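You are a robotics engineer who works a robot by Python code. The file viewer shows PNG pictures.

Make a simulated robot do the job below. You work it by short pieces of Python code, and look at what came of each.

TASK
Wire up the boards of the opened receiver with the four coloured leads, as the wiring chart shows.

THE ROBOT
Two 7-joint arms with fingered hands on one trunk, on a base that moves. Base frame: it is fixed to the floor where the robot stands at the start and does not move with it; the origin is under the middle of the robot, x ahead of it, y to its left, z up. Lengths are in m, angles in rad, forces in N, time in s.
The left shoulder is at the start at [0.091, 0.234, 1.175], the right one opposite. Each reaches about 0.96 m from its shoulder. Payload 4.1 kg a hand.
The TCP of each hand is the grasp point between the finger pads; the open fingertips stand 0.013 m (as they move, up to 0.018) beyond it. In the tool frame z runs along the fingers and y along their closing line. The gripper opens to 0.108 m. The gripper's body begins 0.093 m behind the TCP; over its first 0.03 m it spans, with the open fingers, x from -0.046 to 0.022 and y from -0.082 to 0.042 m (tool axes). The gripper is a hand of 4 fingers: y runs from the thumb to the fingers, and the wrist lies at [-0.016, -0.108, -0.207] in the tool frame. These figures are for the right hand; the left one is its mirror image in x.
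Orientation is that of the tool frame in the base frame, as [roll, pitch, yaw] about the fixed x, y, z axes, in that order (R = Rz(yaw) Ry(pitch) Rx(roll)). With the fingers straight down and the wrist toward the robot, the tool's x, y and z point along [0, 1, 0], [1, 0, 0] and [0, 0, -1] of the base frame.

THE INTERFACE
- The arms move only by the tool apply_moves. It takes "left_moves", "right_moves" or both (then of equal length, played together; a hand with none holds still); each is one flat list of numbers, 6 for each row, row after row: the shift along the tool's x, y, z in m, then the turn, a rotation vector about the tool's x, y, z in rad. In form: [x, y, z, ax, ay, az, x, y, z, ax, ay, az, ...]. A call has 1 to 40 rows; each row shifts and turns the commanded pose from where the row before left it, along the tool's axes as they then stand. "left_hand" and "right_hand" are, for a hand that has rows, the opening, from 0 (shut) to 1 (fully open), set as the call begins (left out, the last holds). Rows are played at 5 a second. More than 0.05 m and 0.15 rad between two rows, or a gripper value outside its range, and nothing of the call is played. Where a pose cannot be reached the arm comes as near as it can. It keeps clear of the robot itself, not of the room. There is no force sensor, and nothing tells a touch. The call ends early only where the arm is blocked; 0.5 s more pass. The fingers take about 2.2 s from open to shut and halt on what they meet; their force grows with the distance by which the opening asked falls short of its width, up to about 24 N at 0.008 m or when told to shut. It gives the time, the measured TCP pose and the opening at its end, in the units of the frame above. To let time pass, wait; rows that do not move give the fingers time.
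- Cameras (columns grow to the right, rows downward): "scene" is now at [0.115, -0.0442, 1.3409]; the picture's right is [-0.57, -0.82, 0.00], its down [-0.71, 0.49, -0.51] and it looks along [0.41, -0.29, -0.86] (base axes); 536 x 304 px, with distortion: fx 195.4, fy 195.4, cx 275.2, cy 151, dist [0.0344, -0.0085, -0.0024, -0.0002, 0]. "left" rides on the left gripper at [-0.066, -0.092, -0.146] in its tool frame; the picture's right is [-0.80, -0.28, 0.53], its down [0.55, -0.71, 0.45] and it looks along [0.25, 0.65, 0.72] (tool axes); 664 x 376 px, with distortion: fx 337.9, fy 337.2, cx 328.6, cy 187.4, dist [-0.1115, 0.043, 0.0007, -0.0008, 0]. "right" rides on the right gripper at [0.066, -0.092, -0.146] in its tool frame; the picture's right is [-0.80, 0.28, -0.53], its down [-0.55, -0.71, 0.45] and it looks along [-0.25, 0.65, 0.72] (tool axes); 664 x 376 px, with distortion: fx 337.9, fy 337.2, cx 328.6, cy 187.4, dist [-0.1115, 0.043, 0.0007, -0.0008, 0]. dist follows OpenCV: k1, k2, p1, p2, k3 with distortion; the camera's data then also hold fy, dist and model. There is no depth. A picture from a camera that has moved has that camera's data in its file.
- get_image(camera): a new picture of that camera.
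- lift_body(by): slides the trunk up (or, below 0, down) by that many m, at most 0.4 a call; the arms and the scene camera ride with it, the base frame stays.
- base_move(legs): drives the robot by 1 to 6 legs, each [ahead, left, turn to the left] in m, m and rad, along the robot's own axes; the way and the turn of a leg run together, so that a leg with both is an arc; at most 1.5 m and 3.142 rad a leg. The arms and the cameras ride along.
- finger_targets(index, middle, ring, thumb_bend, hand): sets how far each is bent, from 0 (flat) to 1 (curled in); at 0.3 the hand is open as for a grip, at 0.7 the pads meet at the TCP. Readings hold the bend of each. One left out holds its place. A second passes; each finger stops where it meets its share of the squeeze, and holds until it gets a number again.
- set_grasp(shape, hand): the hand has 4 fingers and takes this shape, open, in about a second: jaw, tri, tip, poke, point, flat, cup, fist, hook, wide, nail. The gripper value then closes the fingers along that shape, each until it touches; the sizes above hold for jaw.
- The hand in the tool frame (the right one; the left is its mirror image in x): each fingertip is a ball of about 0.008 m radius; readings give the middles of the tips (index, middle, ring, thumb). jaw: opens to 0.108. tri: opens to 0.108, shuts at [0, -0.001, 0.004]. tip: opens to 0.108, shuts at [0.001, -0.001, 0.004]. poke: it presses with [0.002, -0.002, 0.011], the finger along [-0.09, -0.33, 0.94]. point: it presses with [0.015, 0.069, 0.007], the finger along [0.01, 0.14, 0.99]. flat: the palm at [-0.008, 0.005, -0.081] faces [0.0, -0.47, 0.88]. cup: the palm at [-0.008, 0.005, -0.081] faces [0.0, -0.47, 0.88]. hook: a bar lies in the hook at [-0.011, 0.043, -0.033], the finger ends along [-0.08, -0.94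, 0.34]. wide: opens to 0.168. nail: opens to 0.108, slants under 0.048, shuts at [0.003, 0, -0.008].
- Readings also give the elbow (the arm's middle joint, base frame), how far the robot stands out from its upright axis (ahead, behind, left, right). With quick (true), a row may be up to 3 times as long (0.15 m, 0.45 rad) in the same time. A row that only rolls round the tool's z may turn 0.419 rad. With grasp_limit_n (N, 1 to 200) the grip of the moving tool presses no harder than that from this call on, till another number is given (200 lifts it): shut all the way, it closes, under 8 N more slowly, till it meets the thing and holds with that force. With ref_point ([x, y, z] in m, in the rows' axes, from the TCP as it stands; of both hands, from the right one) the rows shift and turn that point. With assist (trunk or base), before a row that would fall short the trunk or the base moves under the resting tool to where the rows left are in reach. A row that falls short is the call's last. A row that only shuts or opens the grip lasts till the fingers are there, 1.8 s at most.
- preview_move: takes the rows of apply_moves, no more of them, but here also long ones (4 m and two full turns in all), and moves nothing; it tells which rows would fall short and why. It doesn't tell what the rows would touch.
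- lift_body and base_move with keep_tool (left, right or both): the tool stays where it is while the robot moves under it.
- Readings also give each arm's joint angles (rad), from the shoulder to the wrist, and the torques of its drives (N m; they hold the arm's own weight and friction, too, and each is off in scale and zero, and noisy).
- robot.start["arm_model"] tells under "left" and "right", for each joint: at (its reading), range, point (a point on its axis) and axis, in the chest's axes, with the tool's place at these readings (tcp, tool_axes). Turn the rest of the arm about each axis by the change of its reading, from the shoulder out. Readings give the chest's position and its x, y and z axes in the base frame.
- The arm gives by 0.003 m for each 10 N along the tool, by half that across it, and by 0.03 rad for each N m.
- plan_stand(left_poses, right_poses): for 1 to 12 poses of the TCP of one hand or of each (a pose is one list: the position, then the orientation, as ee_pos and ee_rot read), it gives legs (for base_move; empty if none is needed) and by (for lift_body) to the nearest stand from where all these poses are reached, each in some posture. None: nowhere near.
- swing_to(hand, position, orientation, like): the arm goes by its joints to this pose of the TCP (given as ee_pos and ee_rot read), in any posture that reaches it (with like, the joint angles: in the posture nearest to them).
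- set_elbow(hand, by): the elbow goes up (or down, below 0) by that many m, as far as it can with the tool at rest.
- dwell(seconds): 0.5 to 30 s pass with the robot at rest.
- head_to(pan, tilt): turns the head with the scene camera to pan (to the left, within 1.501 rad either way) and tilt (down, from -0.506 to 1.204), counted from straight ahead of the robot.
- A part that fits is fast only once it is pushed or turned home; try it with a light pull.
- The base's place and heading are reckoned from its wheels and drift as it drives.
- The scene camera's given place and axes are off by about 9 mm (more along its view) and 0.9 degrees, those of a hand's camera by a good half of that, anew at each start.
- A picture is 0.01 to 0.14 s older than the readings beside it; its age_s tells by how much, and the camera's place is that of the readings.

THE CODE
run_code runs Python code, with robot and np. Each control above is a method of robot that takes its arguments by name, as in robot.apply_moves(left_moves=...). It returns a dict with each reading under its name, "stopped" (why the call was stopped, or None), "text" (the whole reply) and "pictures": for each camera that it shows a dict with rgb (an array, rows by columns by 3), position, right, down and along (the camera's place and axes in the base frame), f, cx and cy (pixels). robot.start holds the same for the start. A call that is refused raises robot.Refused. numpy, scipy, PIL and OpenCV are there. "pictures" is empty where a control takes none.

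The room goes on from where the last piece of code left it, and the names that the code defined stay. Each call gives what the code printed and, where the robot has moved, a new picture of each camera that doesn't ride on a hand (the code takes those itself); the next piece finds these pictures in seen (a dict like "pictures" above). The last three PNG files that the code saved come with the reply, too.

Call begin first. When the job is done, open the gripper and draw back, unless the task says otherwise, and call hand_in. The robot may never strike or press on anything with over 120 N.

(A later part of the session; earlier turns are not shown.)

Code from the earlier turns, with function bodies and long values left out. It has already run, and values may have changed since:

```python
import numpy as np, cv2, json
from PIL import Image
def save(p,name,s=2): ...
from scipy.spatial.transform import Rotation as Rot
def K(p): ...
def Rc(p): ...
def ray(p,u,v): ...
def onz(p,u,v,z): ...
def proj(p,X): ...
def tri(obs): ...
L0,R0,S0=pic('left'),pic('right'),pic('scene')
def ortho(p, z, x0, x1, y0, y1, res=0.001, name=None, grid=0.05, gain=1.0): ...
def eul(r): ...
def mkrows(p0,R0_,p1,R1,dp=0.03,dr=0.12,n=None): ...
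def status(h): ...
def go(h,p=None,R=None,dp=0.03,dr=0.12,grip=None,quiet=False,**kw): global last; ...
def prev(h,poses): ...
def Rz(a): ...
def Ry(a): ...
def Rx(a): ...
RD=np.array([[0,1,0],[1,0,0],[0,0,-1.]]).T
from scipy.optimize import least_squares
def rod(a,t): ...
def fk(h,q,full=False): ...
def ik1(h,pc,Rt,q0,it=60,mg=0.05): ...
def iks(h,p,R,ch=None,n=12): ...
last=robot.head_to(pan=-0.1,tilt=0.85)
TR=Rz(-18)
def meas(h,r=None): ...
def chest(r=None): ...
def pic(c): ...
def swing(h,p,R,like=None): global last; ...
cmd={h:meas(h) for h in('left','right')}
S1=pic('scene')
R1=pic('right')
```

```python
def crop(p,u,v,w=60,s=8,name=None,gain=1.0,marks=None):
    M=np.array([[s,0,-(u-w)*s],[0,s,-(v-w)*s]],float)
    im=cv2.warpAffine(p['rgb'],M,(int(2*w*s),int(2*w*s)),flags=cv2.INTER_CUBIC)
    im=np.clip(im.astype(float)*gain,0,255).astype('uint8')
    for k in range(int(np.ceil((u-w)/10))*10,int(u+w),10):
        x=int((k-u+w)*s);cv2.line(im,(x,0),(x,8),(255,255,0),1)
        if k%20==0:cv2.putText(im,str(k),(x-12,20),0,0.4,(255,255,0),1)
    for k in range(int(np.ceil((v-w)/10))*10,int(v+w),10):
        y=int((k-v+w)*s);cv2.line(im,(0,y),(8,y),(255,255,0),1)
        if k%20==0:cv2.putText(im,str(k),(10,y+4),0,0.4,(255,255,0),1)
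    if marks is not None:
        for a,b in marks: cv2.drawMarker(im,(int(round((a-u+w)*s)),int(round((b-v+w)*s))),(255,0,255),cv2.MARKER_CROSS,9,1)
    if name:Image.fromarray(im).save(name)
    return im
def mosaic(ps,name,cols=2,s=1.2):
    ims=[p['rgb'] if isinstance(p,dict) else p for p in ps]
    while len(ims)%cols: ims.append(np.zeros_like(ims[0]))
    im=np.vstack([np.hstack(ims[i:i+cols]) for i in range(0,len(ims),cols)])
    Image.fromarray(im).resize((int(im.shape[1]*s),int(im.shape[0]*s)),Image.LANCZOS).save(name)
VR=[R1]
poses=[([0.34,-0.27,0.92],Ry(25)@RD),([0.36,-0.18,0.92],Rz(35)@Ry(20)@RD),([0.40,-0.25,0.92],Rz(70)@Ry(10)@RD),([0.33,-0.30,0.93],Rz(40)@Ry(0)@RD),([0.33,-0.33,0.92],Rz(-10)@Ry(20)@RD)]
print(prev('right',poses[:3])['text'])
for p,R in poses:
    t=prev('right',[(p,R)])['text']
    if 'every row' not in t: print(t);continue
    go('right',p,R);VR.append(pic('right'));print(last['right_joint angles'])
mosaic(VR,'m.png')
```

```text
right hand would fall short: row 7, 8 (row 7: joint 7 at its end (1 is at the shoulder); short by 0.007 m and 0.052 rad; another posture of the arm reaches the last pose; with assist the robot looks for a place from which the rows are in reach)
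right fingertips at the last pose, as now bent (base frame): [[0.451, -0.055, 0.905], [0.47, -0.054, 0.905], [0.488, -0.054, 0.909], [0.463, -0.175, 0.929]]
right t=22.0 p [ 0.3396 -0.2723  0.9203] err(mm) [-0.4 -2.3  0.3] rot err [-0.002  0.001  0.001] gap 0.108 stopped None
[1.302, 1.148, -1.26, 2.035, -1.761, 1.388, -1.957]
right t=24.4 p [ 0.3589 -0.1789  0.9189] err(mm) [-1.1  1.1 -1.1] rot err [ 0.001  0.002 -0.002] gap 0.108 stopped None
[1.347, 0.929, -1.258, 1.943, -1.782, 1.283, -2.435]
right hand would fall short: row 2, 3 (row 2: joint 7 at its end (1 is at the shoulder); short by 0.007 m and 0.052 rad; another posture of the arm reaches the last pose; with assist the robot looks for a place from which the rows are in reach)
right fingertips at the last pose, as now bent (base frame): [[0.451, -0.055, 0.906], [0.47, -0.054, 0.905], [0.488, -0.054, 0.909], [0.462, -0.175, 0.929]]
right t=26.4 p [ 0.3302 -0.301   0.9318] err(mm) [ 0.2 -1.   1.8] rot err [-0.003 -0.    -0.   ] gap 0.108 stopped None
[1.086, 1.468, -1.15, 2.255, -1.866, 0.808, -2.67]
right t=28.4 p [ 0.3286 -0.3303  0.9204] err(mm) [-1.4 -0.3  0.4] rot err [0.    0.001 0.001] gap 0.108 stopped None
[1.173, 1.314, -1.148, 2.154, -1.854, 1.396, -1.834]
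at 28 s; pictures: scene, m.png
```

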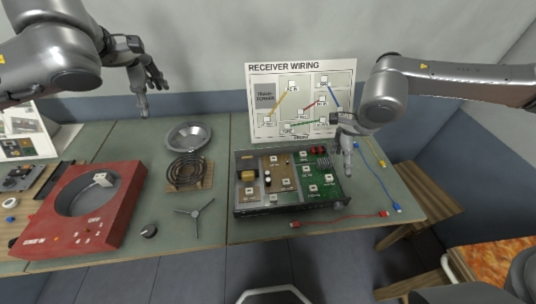

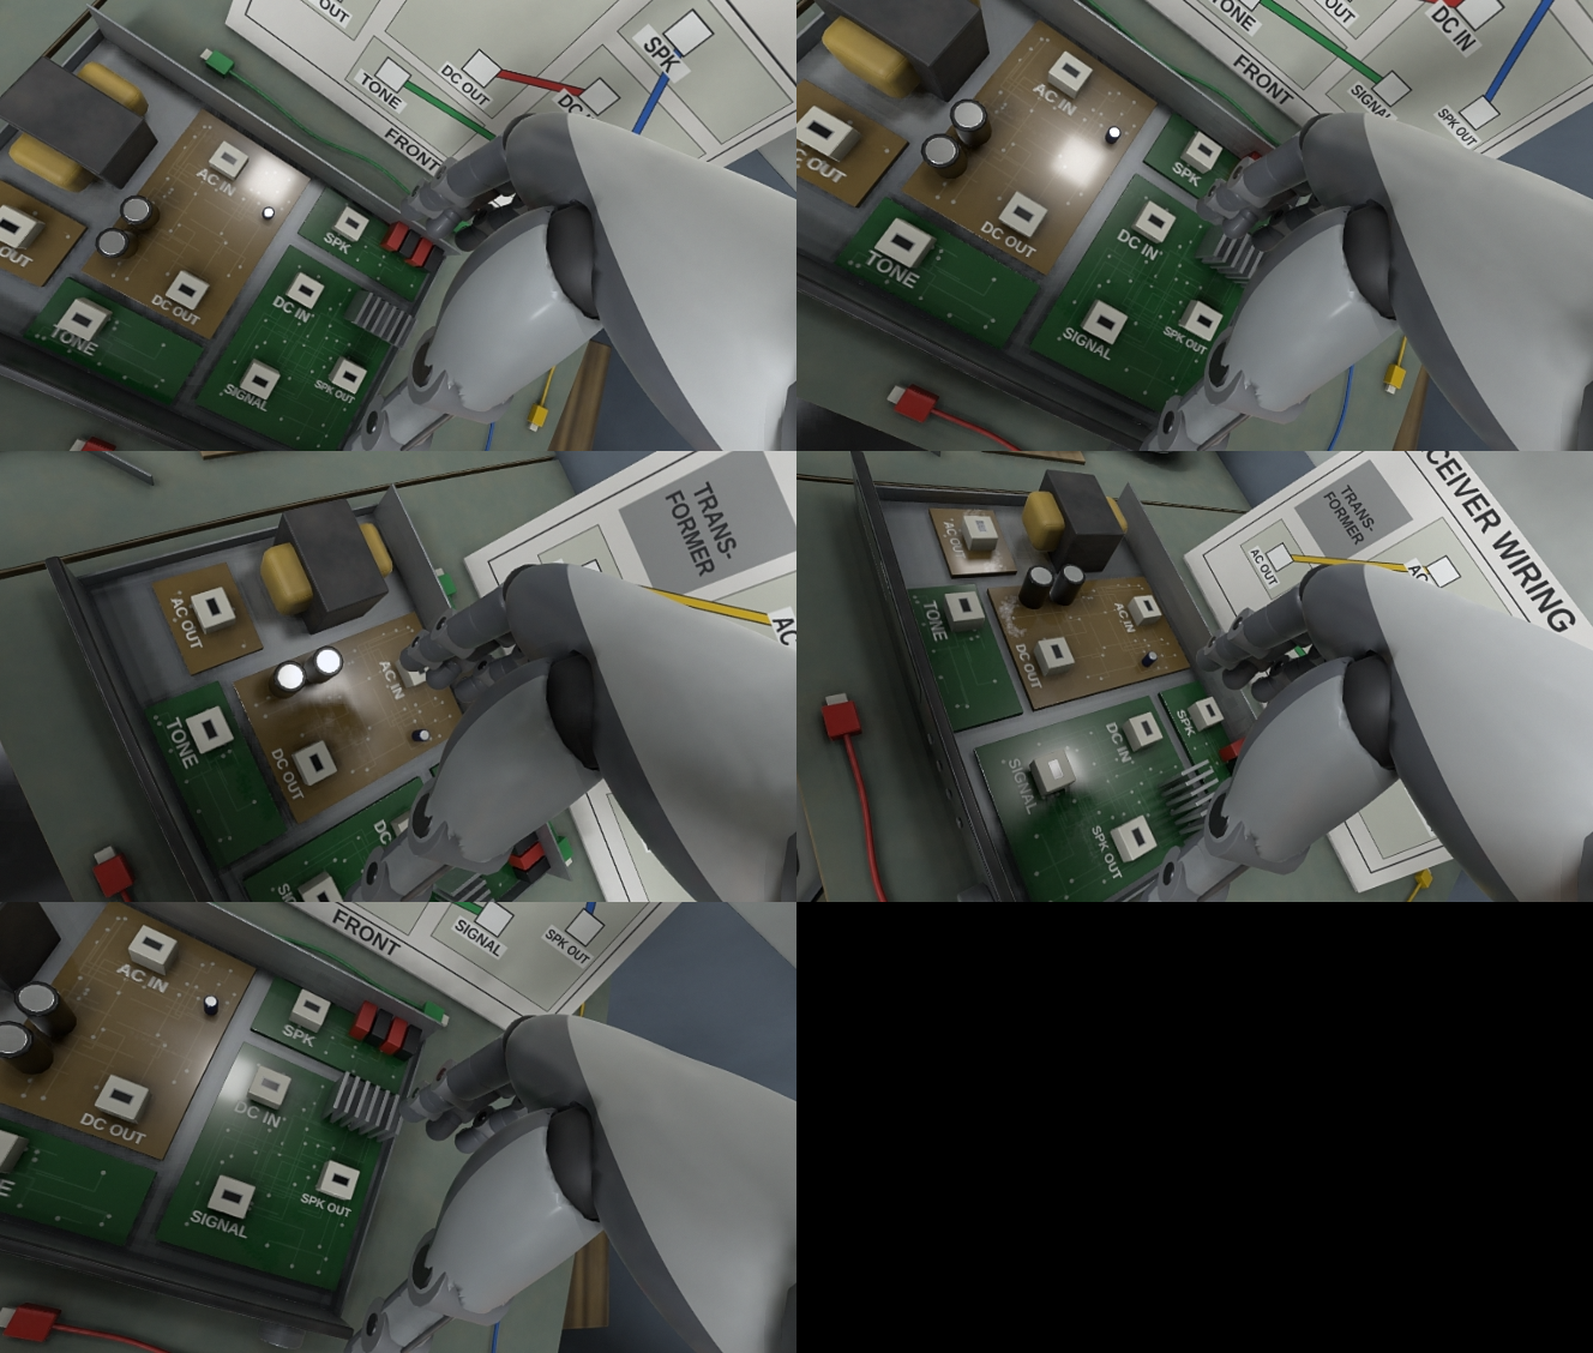

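```python
names=['ACOUT','ACIN','TONE','DCOUT','SIGNAL','DCIN','SPK','SPKOUT']
mo={0:dict(ACOUT=(9,225),ACIN=(229,159),TONE=(82,320),DCOUT=(186,290),SIGNAL=(260,381),DCIN=(305,290),SPK=(352,222),SPKOUT=(349,375)),
1:dict(ACOUT=(821,130),ACIN=(1071,71),TONE=(901,243),DCOUT=(1023,214),SIGNAL=(1106,323),DCIN=(1156,219),SPK=(1206,150),SPKOUT=(1204,319)),
2:dict(ACOUT=(213,606),TONE=(208,729),DCOUT=(317,763)),
3:dict(ACOUT=(980,527),ACIN=(1147,606),TONE=(964,606),DCOUT=(1057,653),SIGNAL=(1055,769),DCIN=(1145,728),SPK=(1209,710),SPKOUT=(1136,837)),
4:dict(ACIN=(153,944),DCOUT=(122,1097),SIGNAL=(232,1197),DCIN=(269,1085),SPK=(312,1007),SPKOUT=(340,1179))}
def slot(p,u,v,r=16):
    S=6
    M=np.array([[S,0,-(u-r)*S],[0,S,-(v-r)*S]],float)
    g=cv2.warpAffine(p['rgb'].astype('f').mean(2),M,(2*r*S,2*r*S),flags=cv2.INTER_CUBIC,borderMode=cv2.BORDER_REPLICATE)
    c=r*S; dark=np.median(g[c-6:c+6,c-6:c+6]); 
    yy,xx=np.mgrid[:2*c,:2*c];rr=np.hypot(xx-c,yy-c)
    br=np.percentile(g[(rr<12*S)],80)
    if br-dark<25: return None
    n,lab,st,ce=cv2.connectedComponentsWithStats((g<(dark+br)/2).astype('uint8'))
    l=lab[c,c]
    if l==0 or st[l,4]>300*S*S: return None
    return ce[l][0]/S+u-r,ce[l][1]/S+v-r
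obs=[];cr=[]
for i,d in mo.items():
    for n,(a,b) in d.items():
        u=a/1.2-664*(i%2);v=b/1.2-376*(i//2)
        s=slot(VR[i],u,v)
        if s: obs.append((VR[i],n,s)); cr.append(crop(VR[i],u,v,22,4,marks=[s]))
mosaic(cr,'m.png',8,1)
def corr(p,x):
    q=dict(p);R=Rc(p);q['position']=p['position']+R@x[:3];R2=R@Rot.from_rotvec(x[3:6]).as_matrix()
    q['right'],q['down'],q['along']=R2.T;return q
def ba(obs,names,X0,x0=np.zeros(6)):
    def f(x):
        r=[]
        for p,n,s in obs:
            k=names.index(n); r+=list(proj(corr(p,x),x[6+3*k:9+3*k])[0]-s)
        return np.r_[np.array(r)/0.5,x[:3]/0.004,x[3:6]/0.007]
    s=least_squares(f,np.r_[x0,np.ravel(X0)],loss='soft_l1');return s
X0=[tri([(p,*s) for p,m,s in obs if m==n])[0] for n in names]
s=ba(obs,names,X0);print(s.x[:6],np.std(s.fun[:-6])*0.5)
for k,n in enumerate(names):print(n,X0[k],s.x[6+3*k:9+3*k])
```

```text
[-0.0002  0.      0.0021 -0.0012 -0.0024  0.0046] 0.4648342107016723
ACOUT [ 0.3234 -0.0561  0.8127] [ 0.3243 -0.0557  0.8116]
ACIN [ 0.4493 -0.147   0.8115] [ 0.4497 -0.1471  0.8103]
TONE [ 0.2927 -0.1311  0.8115] [ 0.2932 -0.1306  0.8106]
DCOUT [ 0.346  -0.1794  0.8114] [ 0.3463 -0.179   0.8101]
SIGNAL [ 0.3132 -0.2644  0.81  ] [ 0.3133 -0.2638  0.8084]
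DCIN [ 0.3926 -0.2575  0.8111] [ 0.3925 -0.2572  0.81  ]
SPK [ 0.4621 -0.2607  0.8112] [ 0.4618 -0.2606  0.81  ]
SPKOUT [ 0.3496 -0.3279  0.811 ] [ 0.3494 -0.327   0.81  ]
at 28 s; pictures: m.png
```

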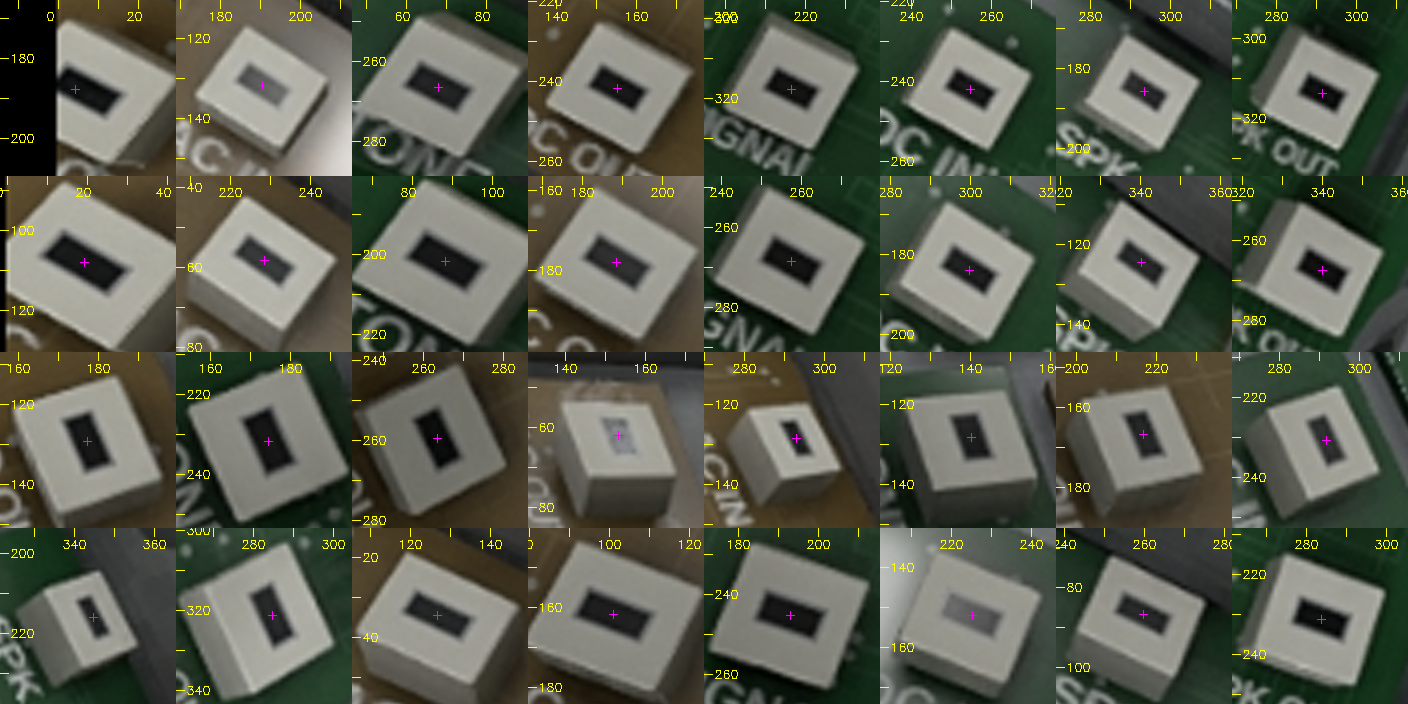

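```python
XC={'right':s.x[:6].copy(),'left':np.zeros(6),'scene':np.zeros(6)}
SO={n:s.x[6+3*k:9+3*k].copy() for k,n in enumerate(names)}
def C(p): return corr(p,XC[p['cam']])
a=ortho(C(VR[1]),0.810,0.326,0.366,-0.199,-0.159,0.0001,grid=0.01)
b=ortho(C(VR[2]),0.810,0.273,0.313,-0.151,-0.111,0.0001,grid=0.01)
print(a.shape,b.shape)
cs=[crop(VR[1],(912-796.8)/1.2,402/1.2,30,8,gain=1.5),crop(VR[2],112/1.2,(872-451.2)/1.2,30,8,gain=1.5),crop(VR[3],(840-796.8)/1.2,(718-451.2)/1.2,30,8,gain=1.5),crop(VR[4],30,(1322-902.4)/1.2,30,8,gain=1.5)]
mosaic(cs,'m.png',2,1);mosaic([a[:400,:400],b[:400,:400]],'m2.png',2,1)
for sh in['tip','tri','nail']:
    last=robot.set_grasp(shape=sh,hand='right');print(sh,last['right_fingertips'],last['right_bend'])
    go('right',grip=0.25);print(last['right_fingertips'],last['right_bend'])
```

```text
(400, 401, 3) (400, 400, 3)
tip [[0.0001, 0.0575, 0.0037], [-0.0104, -0.0043, -0.0453], [-0.0276, -0.008, -0.057], [-0.0067, -0.061, 0.0016]] [0.32, 0.9, 0.93, 0.31]
right t=31.6 p [ 0.3279 -0.3299  0.9208] err(mm) [-2.1  0.1  0.8] rot err [0.    0.001 0.001] gap 0.0251 stopped None
[[0.0003, 0.0215, 0.0037], [-0.0098, -0.0032, -0.0508], [-0.0267, -0.0082, -0.0602], [-0.0007, -0.0221, 0.0039]] [0.6, 0.93, 0.95, 0.61]
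tri [[0.009, 0.0622, 0.0043], [-0.0106, 0.0557, 0.0039], [-0.0267, -0.0082, -0.0602], [-0.0073, -0.0607, 0.0017]] [0.3, 0.34, 0.95, 0.33]
right t=34.5 p [ 0.3279 -0.3299  0.9208] err(mm) [-2.1  0.1  0.8] rot err [0.    0.001 0.001] gap 0.0266 stopped None
[[0.0093, 0.0195, 0.0045], [-0.0093, 0.0194, 0.0041], [-0.0275, -0.0066, -0.0602], [-0.0011, -0.0205, 0.0023]] [0.62, 0.62, 0.95, 0.6]
nail [[0.0003, 0.0584, 0.0041], [-0.0105, -0.0037, -0.0495], [-0.0269, -0.008, -0.0596], [-0.007, -0.0603, 0.0025]] [0.31, 0.92, 0.95, 0.3]
right t=37.6 p [ 0.3279 -0.3299  0.9208] err(mm) [-2.1  0.1  0.8] rot err [0.    0.001 0.001] gap 0.0283 stopped None
[[0.0023, 0.0213, -0.0084], [-0.0103, -0.0036, -0.0521], [-0.0269, -0.008, -0.0596], [-0.0003, -0.0216, -0.0086]] [0.69, 0.93, 0.95, 0.3]
at 38 s; pictures: scene, m.png, m2.png
```

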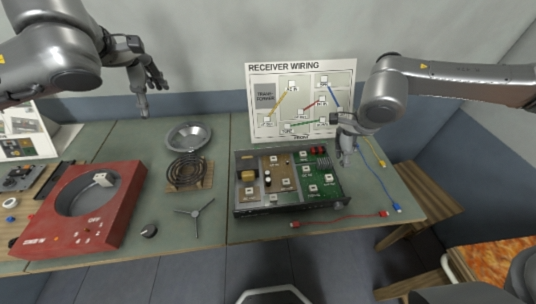

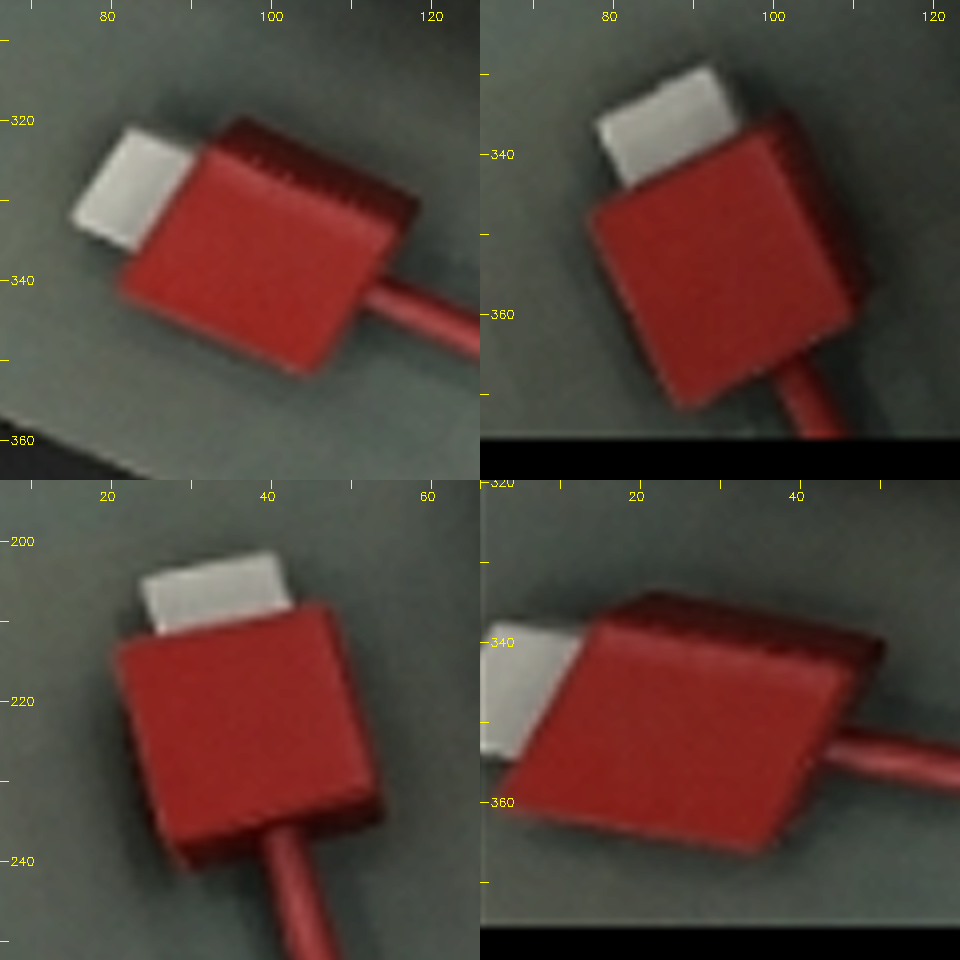

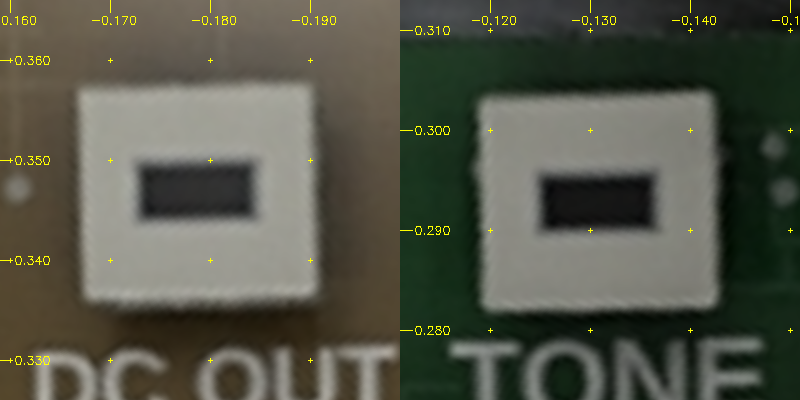

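```python
V=[C(p) for p in VR]
pts=dict(A=[(1,91.6,323.8),(2,98.9,337.3),(3,46.9,207.6)],B=[(1,80.75,341.4),(2,76.9,347.2),(3,20.4,212.9)],C=[(1,104.75,352.1),(2,88.4,372.1),(3,27.5,237.9)],D=[(1,115.75,334),(2,109.9,360.9),(3,53.25,231.1)],Db=[(1,118.6,329.6),(3,54.25,234.6)],T1=[(1,82.4,321),(2,91.8,329),(3,40,201.3)],T2=[(1,74.9,332.1),(2,77.8,335.7),(3,23.5,204.7)])
for k,o in pts.items(): print(k,tri([(V[i],u,v) for i,u,v in o]))
def m2(i,a,b): return (V[i],a/1.2-664*(i%2),b/1.2-376*(i//2))
for k,o in dict(capback=[(0,136,210),(1,969,116),(2,328,661),(3,1072,576),(4,37,999)],capfront=[(0,113,243),(1,939,150),(2,289,677),(3,1040,578)],smallcap=[(0,268,213),(1,1114,132),(2,422,735),(4,211,1002)],
  backwallL=[(0,87,4),(2,391,485),(3,1127,482)],backwallR=[(0,459,253),(2,574,881),(4,447,1027)],trafo=[(0,143,121),(2,376,597)],frontL=[(2,47,560),(3,853,452)],chartBL=[(0,226,22),(2,465,556),(3,1186,551)],greenL=[(0,219,61),(2,443,578)],greenR=[(2,565,850),(4,434,1011)],yel=[(0,538,413),(1,1396,375)]).items():
    print(k,tri([m2(*x) for x in o]))
Sc=pic('scene')
for n,u,v in[('TL',247,63),('TR',357,56)]:pass
print(tri([(S0,147/3,219/3),(S1,736/3,181/3)]),tri([(S0,587/3,9/3),(S1,1073/3,166/3)]))
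```

```text
A (array([ 0.2168, -0.1794,  0.7924]), [0.0005, 0.0002, 0.0006])
B (array([ 0.2018, -0.1793,  0.7906]), [0.0002, 0.0002, 0.0001])
C (array([ 0.2022, -0.1987,  0.7907]), [0.0003, 0.0004, 0.0005])
D (array([ 0.2171, -0.1983,  0.7918]), [0.0005, 0.0006, 0.0005])
Db (array([ 0.2175, -0.1976,  0.7814]), [0.0, 0.0])
T1 (array([ 0.214 , -0.172 ,  0.7887]), [0.0002, 0.0003, 0.0001])
T2 (array([ 0.2044, -0.1721,  0.7878]), [0.0004, 0.0004, 0.0])
capback (array([ 0.3779, -0.1192,  0.8233]), [0.0002, 0.0006, 0.0004, 0.0002, 0.0005])
capfront (array([ 0.3502, -0.1194,  0.8231]), [0.0007, 0.0016, 0.0008, 0.0003])
smallcap (array([ 0.431 , -0.1971,  0.8043]), [0.0005, 0.0016, 0.0012, 0.0002])
backwallL (array([ 0.4821, -0.0057,  0.8301]), [0.0009, 0.0011, 0.0011])
backwallR (array([ 0.4894, -0.3583,  0.8294]), [0.0031, 0.0007, 0.0027])
trafo (array([ 0.4344, -0.0852,  0.8202]), [0.0021, 0.0021])
frontL (array([ 0.2483, -0.0101,  0.831 ]), [0.0001, 0.0001])
chartBL (array([ 0.5524, -0.0704,  0.7957]), [0.0021, 0.0017, 0.0015])
greenL (array([ 0.5258, -0.0826,  0.7818]), [0.0021, 0.0021])
greenR (array([ 0.5243, -0.3594,  0.792 ]), [0.0007, 0.0007])
yel (array([ 0.4037, -0.5508,  0.7859]), [0.0005, 0.0005])
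(array([-0.0601, -0.1032,  1.4066]), [0.0208, 0.0208]) (array([-0.3681,  0.0929,  1.5336]), [0.01, 0.01])
at 38 s; pictures: none, as the robot has not moved
```

```python
last=robot.set_grasp(shape='tip',hand='right');go('right',[0.33,-0.45,1.0],Ry(10)@RD,grip=0.2)
last=robot.set_grasp(shape='tip',hand='left');go('left',grip=0.2)
posesL=[([0.38,-0.10,0.95],Ry(25)@RD),([0.34,-0.10,0.92],Rz(10)@Ry(20)@RD),([0.36,-0.17,0.92],Rz(-35)@Ry(20)@RD),([0.33,-0.08,0.93],Rz(-40)@RD),([0.33,-0.05,0.93],Rz(-10)@Ry(-10)@RD)]
for p,R in posesL: print(iks('left',p,R,n=8)[:2])
print(prev('left',posesL[:3])['text'])
```

```text
right t=40.0 p [ 0.3308 -0.4496  0.9985] err(mm) [ 0.8  0.4 -1.5] rot err [0.002 0.004 0.   ] gap 0.0318 stopped None
left t=43.7 p [0.4486 0.1515 1.0801] err(mm) [-1.4  1.5  0.1] rot err [0.002 0.001 0.004] gap 0.0209 stopped None
[(0.42, array([ 1.56,  0.69, -1.4 ,  2.09,  1.4 , -1.46,  1.73]), array([0.32, 0.25, 1.22])), (0.42, array([ 1.47,  0.67, -1.29,  2.09,  1.36, -1.56,  1.71]), array([0.32, 0.26, 1.18]))]
[(0.39, array([ 1.45,  0.62, -1.25,  1.87, -1.88,  1.61, -1.44]), array([0.32, 0.24, 1.17])), (0.25, array([ 1.54,  0.67, -1.47,  2.26,  1.25, -1.52,  2.1 ]), array([0.32, 0.25, 1.2 ]))]
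[(0.7, array([ 1.94,  0.49, -1.87,  1.65, -1.42,  0.83, -2.26]), array([0.31, 0.14, 1.32])), (0.46, array([ 1.47,  0.52, -1.37,  2.05,  1.22, -1.38,  1.24]), array([0.33, 0.2 , 1.16]))]
[(0.33, array([ 1.1 ,  0.76, -0.91,  2.18, -2.16,  1.41, -2.33]), array([0.27, 0.33, 1.08]))]
[(0.16, array([ 2.2 ,  0.52, -2.09,  2.36, -2.38,  1.11, -0.69]), array([0.26, 0.13, 1.41])), (0.15, array([ 1.8 ,  0.74, -1.69,  2.37, -2.36,  1.4 , -1.12]), array([0.3 , 0.25, 1.3 ]))]
every row is in reach
left fingertips at the last pose, as now bent (base frame): [[0.407, -0.054, 0.911], [0.408, -0.045, 0.971], [0.413, -0.028, 0.98], [0.375, -0.043, 0.925]]
at 44 s; pictures: scene
```

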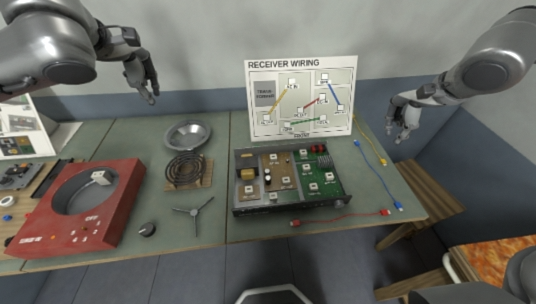

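```python
VL=[]
for p,R in posesL+[([0.36,-0.05,0.95],Rz(0)@Ry(30)@RD)]:
    t=prev('left',[(p,R)])['text']
    if 'every row' not in t: print(t);continue
    go('left',p,R);VL.append(pic('left'));print(last['left_joint angles'])
mosaic(VL,'m.png')
```

```text
left t=46.2 p [ 0.3783 -0.0979  0.9525] err(mm) [-1.7  2.1  2.5] rot err [ 0.007  0.003 -0.002] gap 0.0209 stopped None
[1.353, 0.637, -1.164, 2.114, 1.302, -1.695, 1.691]
left t=47.0 p [ 0.3372 -0.0967  0.9224] err(mm) [-2.8  3.3  2.4] rot err [ 0.001 -0.     0.003] gap 0.0209 stopped None
[1.361, 0.641, -1.283, 2.288, 1.194, -1.724, 2.056]
left t=48.8 p [ 0.3577 -0.1681  0.9218] err(mm) [-2.3  1.9  1.8] rot err [ 0.005  0.005 -0.004] gap 0.0209 stopped None
[1.415, 0.517, -1.302, 2.075, 1.194, -1.457, 1.227]
left t=50.1 p [ 0.3281 -0.0785  0.932 ] err(mm) [-1.9  1.5  2. ] rot err [-0.    -0.    -0.005] gap 0.0209 stopped None
[1.201, 0.848, -1.325, 2.506, 0.709, -1.333, 1.255]
left hand would fall short: row 2 (row 2: joint 4, 6 at its end (1 is at the shoulder); short by 0.012 m and 0.209 rad; another posture of the arm reaches the last pose; with assist the robot looks for a place from which the rows are in reach)
left fingertips at the last pose, as now bent (base frame): [[0.345, 0.057, 0.931], [0.313, 0.062, 0.981], [0.305, 0.079, 0.988], [0.309, 0.053, 0.925]]
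left t=52.2 p [ 0.3578 -0.0486  0.952 ] err(mm) [-2.2  1.4  2. ] rot err [ 0.003  0.004 -0.005] gap 0.0209 stopped None
[1.389, 0.792, -1.192, 2.194, 1.456, -1.614, 1.66]
at 52 s; pictures: scene, m.png
```

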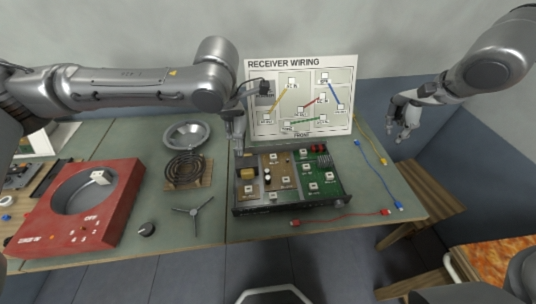

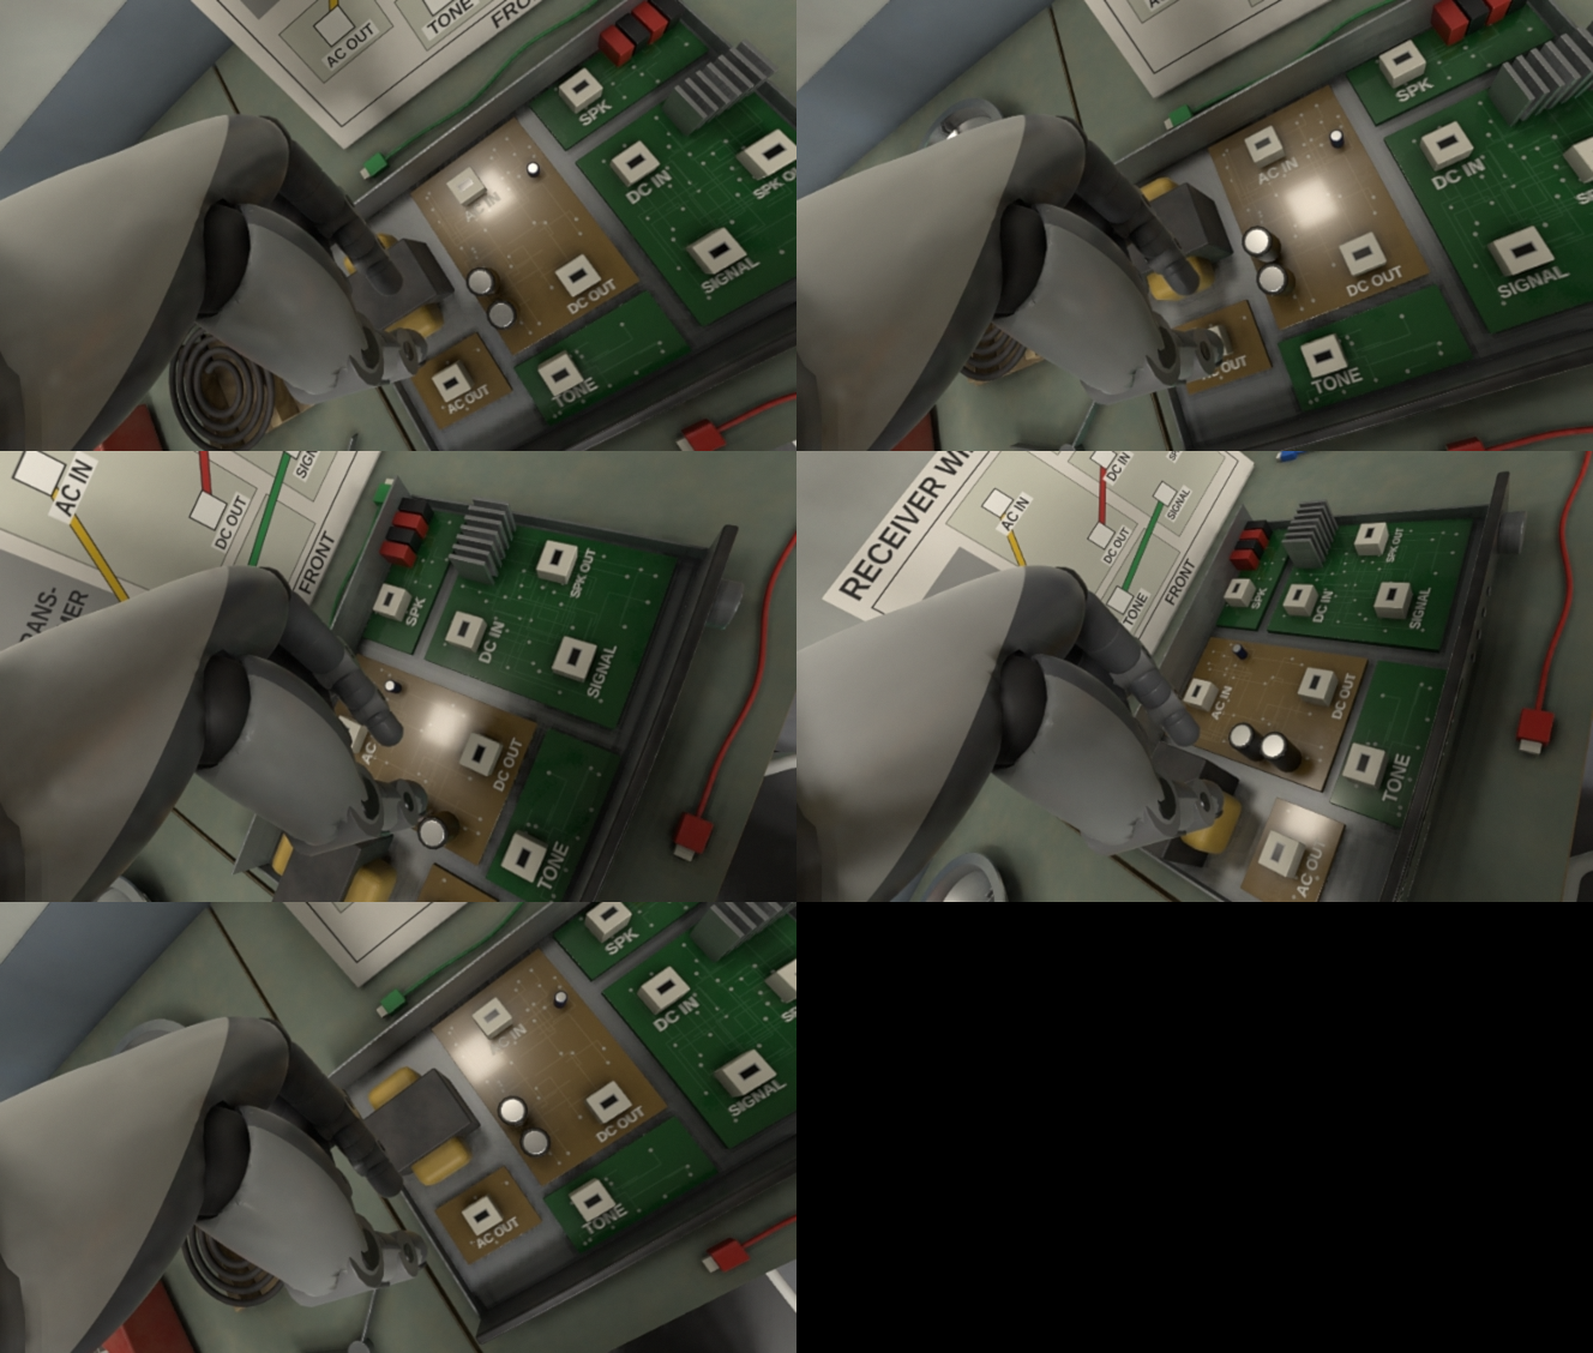

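```python
obs=[o for o in obs if o[2][0]>10]
def autoobs(p,excl=()):
    out=[]
    for n in names:
        if n in excl: continue
        u,v=proj(C(p),SO[n])[0]
        if not(18<u<646 and 14<v<362): continue
        best=None
        for du,dv in[(0,0),(2,0),(-2,0),(0,2),(0,-2),(3,3),(-3,-3),(3,-3),(-3,3)]:
            s_=slot(p,u+du,v+dv)
            if s_ and np.hypot(s_[0]-u,s_[1]-v)<7: best=slot(p,*s_);break
        if best: out.append((p,n,best))
    return out
oL=[o for p in VL for o in autoobs(p)]
mosaic([crop(p,*s_,22,4,marks=[s_]) for p,n,s_ in oL],'m.png',8,1)
def ba2(obs):
    views=[]
    for p,_,_ in obs:
        if not any(p is q for q in views):views.append(p)
    vi=[[p is q for q in views].index(True) for p,_,_ in obs]
    def f(x):
        xc={'right':x[:6],'left':x[6:12]};X=x[12:36].reshape(8,3);dv=x[36:].reshape(-1,6)
        cams=[corr(p,xc[p['cam']]+dv[i]) for i,p in enumerate(views)]
        r=[(proj(cams[i],X[names.index(n)])[0]-s_)/0.25 for i,(p,n,s_) in zip(vi,obs)]
        return np.r_[np.ravel(r),x[:12]/np.tile([.004]*3+[.007]*3,2),(dv/np.array([.0005]*3+[.002]*3)).ravel(),(X[:,2]-X[:,2].mean())/0.0002]
    s=least_squares(f,np.r_[XC['right'],XC['left'],np.ravel([SO[n] for n in names]),np.zeros(6*len(views))],loss='soft_l1',x_scale=0.001)
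    print('rms px',np.std(s.fun[:2*len(obs)])*0.25);return s
s=ba2(obs+oL);print(s.x[:12].reshape(2,6));print(s.x[12:36].reshape(8,3));print(s.x[36:].reshape(-1,6)*1000)
XC['right']=s.x[:6].copy();XC['left']=s.x[6:12].copy();SO={n:s.x[12+3*k:15+3*k].copy() for k,n in enumerate(names)}
```

```text
rms px 0.08096528376052944
[[-0.0003 -0.0012  0.0012 -0.0018 -0.0017 -0.0015]
 [ 0.0002 -0.0005 -0.0018  0.0052 -0.0028 -0.0082]]
[[ 0.3236 -0.0552  0.8103]
 [ 0.4496 -0.1463  0.8103]
 [ 0.2927 -0.1304  0.8103]
 [ 0.3464 -0.1786  0.8102]
 [ 0.3138 -0.2635  0.8103]
 [ 0.3929 -0.2567  0.8102]
 [ 0.4623 -0.2599  0.8102]
 [ 0.35   -0.3271  0.8103]]
[[-0.0957 -0.0646  0.0651  0.0382 -0.5666  0.4226]
 [-0.05    0.4788  0.3077 -0.8328 -0.0824 -0.9073]
 [ 0.0828 -0.0605 -0.2632  0.677  -0.1445 -0.9797]
 [-0.212  -0.0373  0.4072 -1.0046  0.0886 -0.0677]
 [ 0.2924 -0.2222 -0.6297  0.9324  0.5673  1.5805]
 [ 0.3243  0.0254  0.4049 -1.2148 -0.428  -0.3773]
 [ 0.1269 -0.1141 -0.2876  0.8193  1.3484 -0.8351]
 [-0.056  -0.521  -0.0396  3.4587  0.2734  0.7271]
 [-0.3355  0.3353 -0.2432 -0.4291 -0.8955  0.2391]
 [-0.0586  0.1699  0.1775 -0.7365 -0.3734 -0.2151]]
at 52 s; pictures: m.png
```

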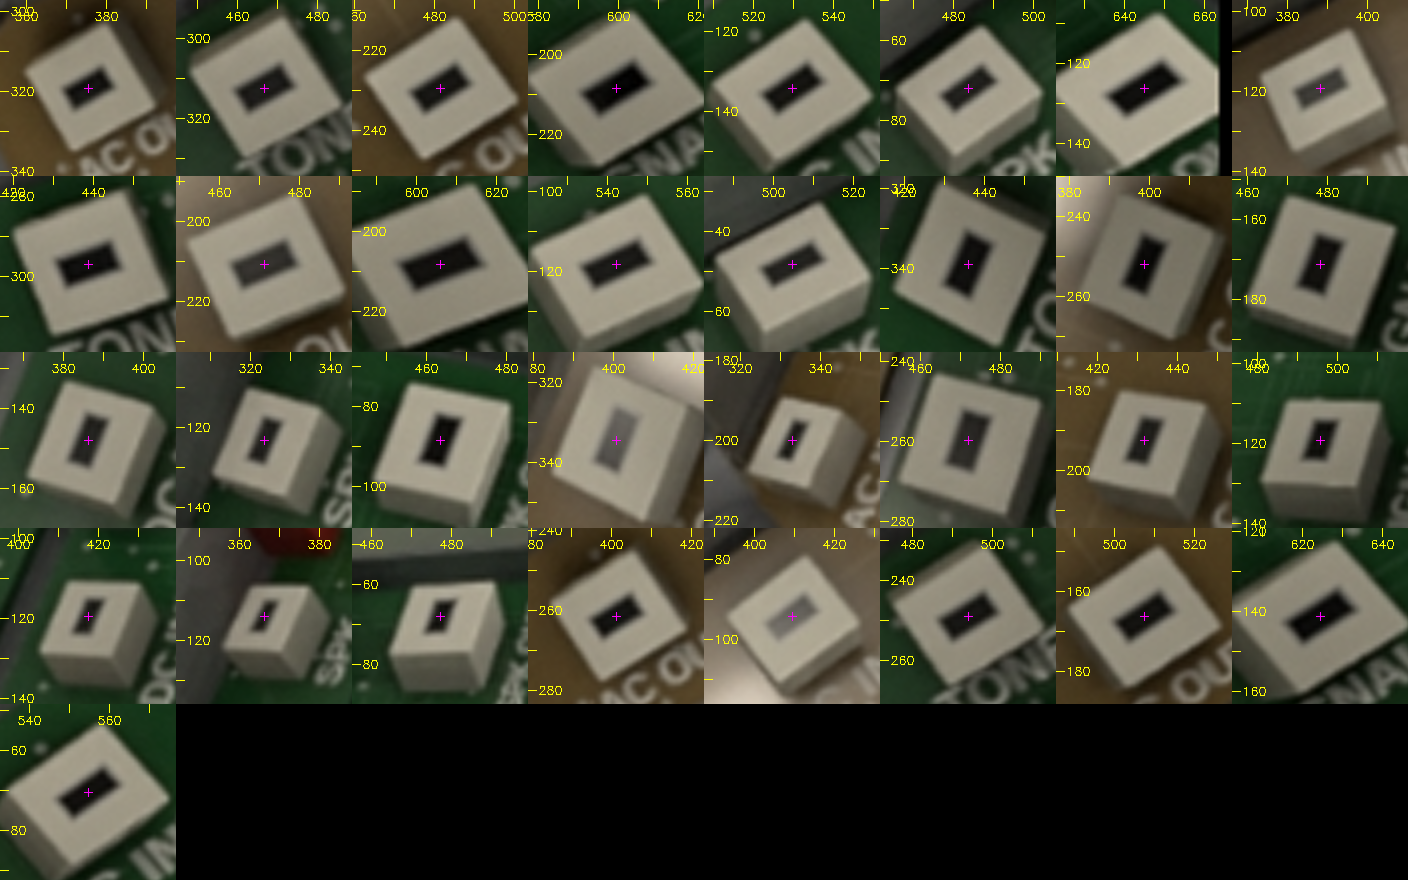

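```python
def sync(h): cmd[h]=meas(h)
sync('left');sync('right')
RL=Rz(-75)@Ry(-30)@RD
print(iks('left',[0.36,-0.05,1.02],RL,n=8)[:3])
print(prev('left',[([0.36,-0.05,1.02],RL)])['text'])
RR=Rz(90)@Ry(40)@RD
print(iks('right',[0.40,-0.25,1.0],RR,n=8)[:3])
print(prev('right',[([0.40,-0.25,1.0],RR)])['text'])
```

```text
[(0.35, array([ 1.33,  1.27, -1.56,  2.16, -0.45,  0.14,  1.87]), array([0.19, 0.44, 1.21])), (0.12, array([ 0.53,  0.3 , -0.08,  2.4 ,  1.25, -1.57, -0.12]), array([0.16, 0.24, 0.86])), (0.12, array([ 0.53,  0.36, -0.12,  2.4 ,  1.27, -1.51, -0.1 ]), array([0.16, 0.26, 0.86]))]
every row is in reach
left fingertips at the last pose, as now bent (base frame): [[0.367, 0.049, 1.025], [0.349, 0.093, 1.061], [0.36, 0.109, 1.066], [0.351, 0.077, 1.007]]
[(0.41, array([ 1.79,  0.92, -1.69,  1.67, -1.26,  1.35,  2.59]), array([ 0.28, -0.49,  1.31])), (0.36, array([ 1.55,  0.9 , -1.32,  1.66, -1.45,  1.59,  2.64]), array([ 0.29, -0.51,  1.23]))]
right hand would fall short: row 4, 5, 6 (row 4: joint 7 at its end (1 is at the shoulder); short by 0.032 m and 0.262 rad; another posture of the arm reaches the last pose; with assist the robot looks for a place from which the rows are in reach)
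right fingertips at the last pose, as now bent (base frame): [[0.452, -0.104, 0.987], [0.455, -0.084, 1.044], [0.471, -0.076, 1.053], [0.462, -0.131, 1.012]]
at 52 s; pictures: scene
```

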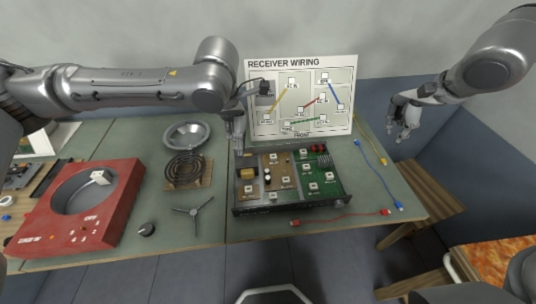

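```python
def tgo(h,p,R=None,**kw):
    R=cmd[h][1] if R is None else R
    t=prev(h,[(p,R)])['text']
    if 'every row' not in t: print('NOT MOVED:',t.split('\n')[0]);return False
    return go(h,p,R,**kw)
tgo('left',[0.33,-0.03,1.0],RL)
HV=[]
for p,R in[([0.40,-0.22,0.99],Rz(50)@Ry(10)@RD),([0.40,-0.22,0.99],Rz(0)@RD),([0.42,-0.25,0.99],Rz(-55)@RD)]:
    if tgo('right',p,R): HV.append(pic('left'));print(last['right_joint angles'])
def toolview(p,h,plane,off,name=None):
    P,R=p['hands'][h];q=C(p);q=dict(q)
    # express camera in a frame whose z is the plane normal
    B={'y':np.array([[0,0,-1],[-1,0,0],[0,1,0.]]),'x':np.array([[0,0,-1],[0,1,0],[1,0,0.]])}[plane]
    T=B@R.T
    q['position']=T@(q['position']-P)
    for k in('right','down','along'):q[k]=T@q[k]
    return ortho(q,off,-0.03,0.22,-0.12,0.12,0.0004,name,grid=0.02,gain=1.4)
mosaic(HV,'m.png')
if len(HV)==3: mosaic([toolview(HV[2],'right','y',0.02),toolview(HV[0],'right','x',0.0)],'m2.png',2,1.2)
```

```text
STOP t: 54.9
left_ee_pos: [0.3381, 0.0763, 0.9886]
left_ee_rot: [2.982, 0.15, 1.056]
left_finger_gap: 0.0211
left_shape: tip
left_bend: [0.62, 0.93, 0.95, 0.62]
left_fingertips: [[0.0001, 0.0182, 0.0037], [0.0089, -0.0038, -0.0511], [0.0274, -0.0076, -0.0595], [0.0008, -0.0189, 0.0027]]
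left_joint angles: [0.632, 0.567, -0.422, 2.517, 0.956, -1.644, 0.599]
left_joint torques: [5.23, -8.47, 4.98, 3.72, -1.22, 0.55, 0.04]
left_elbow: [0.0804, 0.3574, 0.9195]
right_ee_pos: [0.4542, -0.3256, 0.9992]
right_ee_rot: [-2.964, -0.001, 1.883]
right_finger_gap: 0.0212
right_shape: tip
right_bend: [0.61, 0.93, 0.95, 0.62]
right_fingertips: [[0.0001, 0.018, 0.0039], [-0.009, -0.0038, -0.0508], [-0.0269, -0.0084, -0.0605], [-0.001, -0.02, 0.0025]]
right_joint angles: [1.141, 1.765, -1.065, 2.149, -1.653, 1.119, -2.377]
right_joint torques: [7.91, 15.26, 13.28, 1.29, 0.56, -0.73, -0.02]
right_elbow: [0.2373, -0.6521, 1.2685]
left joints allow a turn about the tool's z of: [4.014, 0.0]
trunk travel left (down, up): [-0.666, 0.274]
robot x, y, heading: [-0.1029, -0.1305, 0.321]
stands out: [0.543, 0.289, 0.484, 0.684]
chest position: [-0.0991, -0.1321, 1.1598]
chest axes: [[0.9501, 0.3119, -0.0017], [-0.3119, 0.9501, 0.0026], [0.0024, -0.0019, 1.0]]
head pan, tilt: [-0.101, 0.85]
stopped in row 11 (left hand): the arm was blocked; the commanded pose is now the measured one
right t=57.8 p [ 0.3999 -0.2209  0.9938] err(mm) [-0.1 -0.9  3.8] rot err [0.006 0.003 0.001] gap 0.0212 stopped None
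[1.299, 1.101, -1.065, 1.899, -1.599, 1.192, -2.934]
right t=60.1 p [ 0.3981 -0.2191  0.9915] err(mm) [-1.9  0.9  1.5] rot err [ 0.005 -0.004  0.003] gap 0.0212 stopped None
[1.405, 1.049, -1.112, 2.147, -2.066, 1.513, -1.745]
right t=62.2 p [ 0.4199 -0.2501  0.9904] err(mm) [-0.1 -0.1  0.4] rot err [-0.002 -0.003  0.002] gap 0.0212 stopped None
[1.662, 0.88, -1.44, 1.901, -1.864, 1.855, -0.881]
at 62 s; pictures: scene, m.png, m2.png
```

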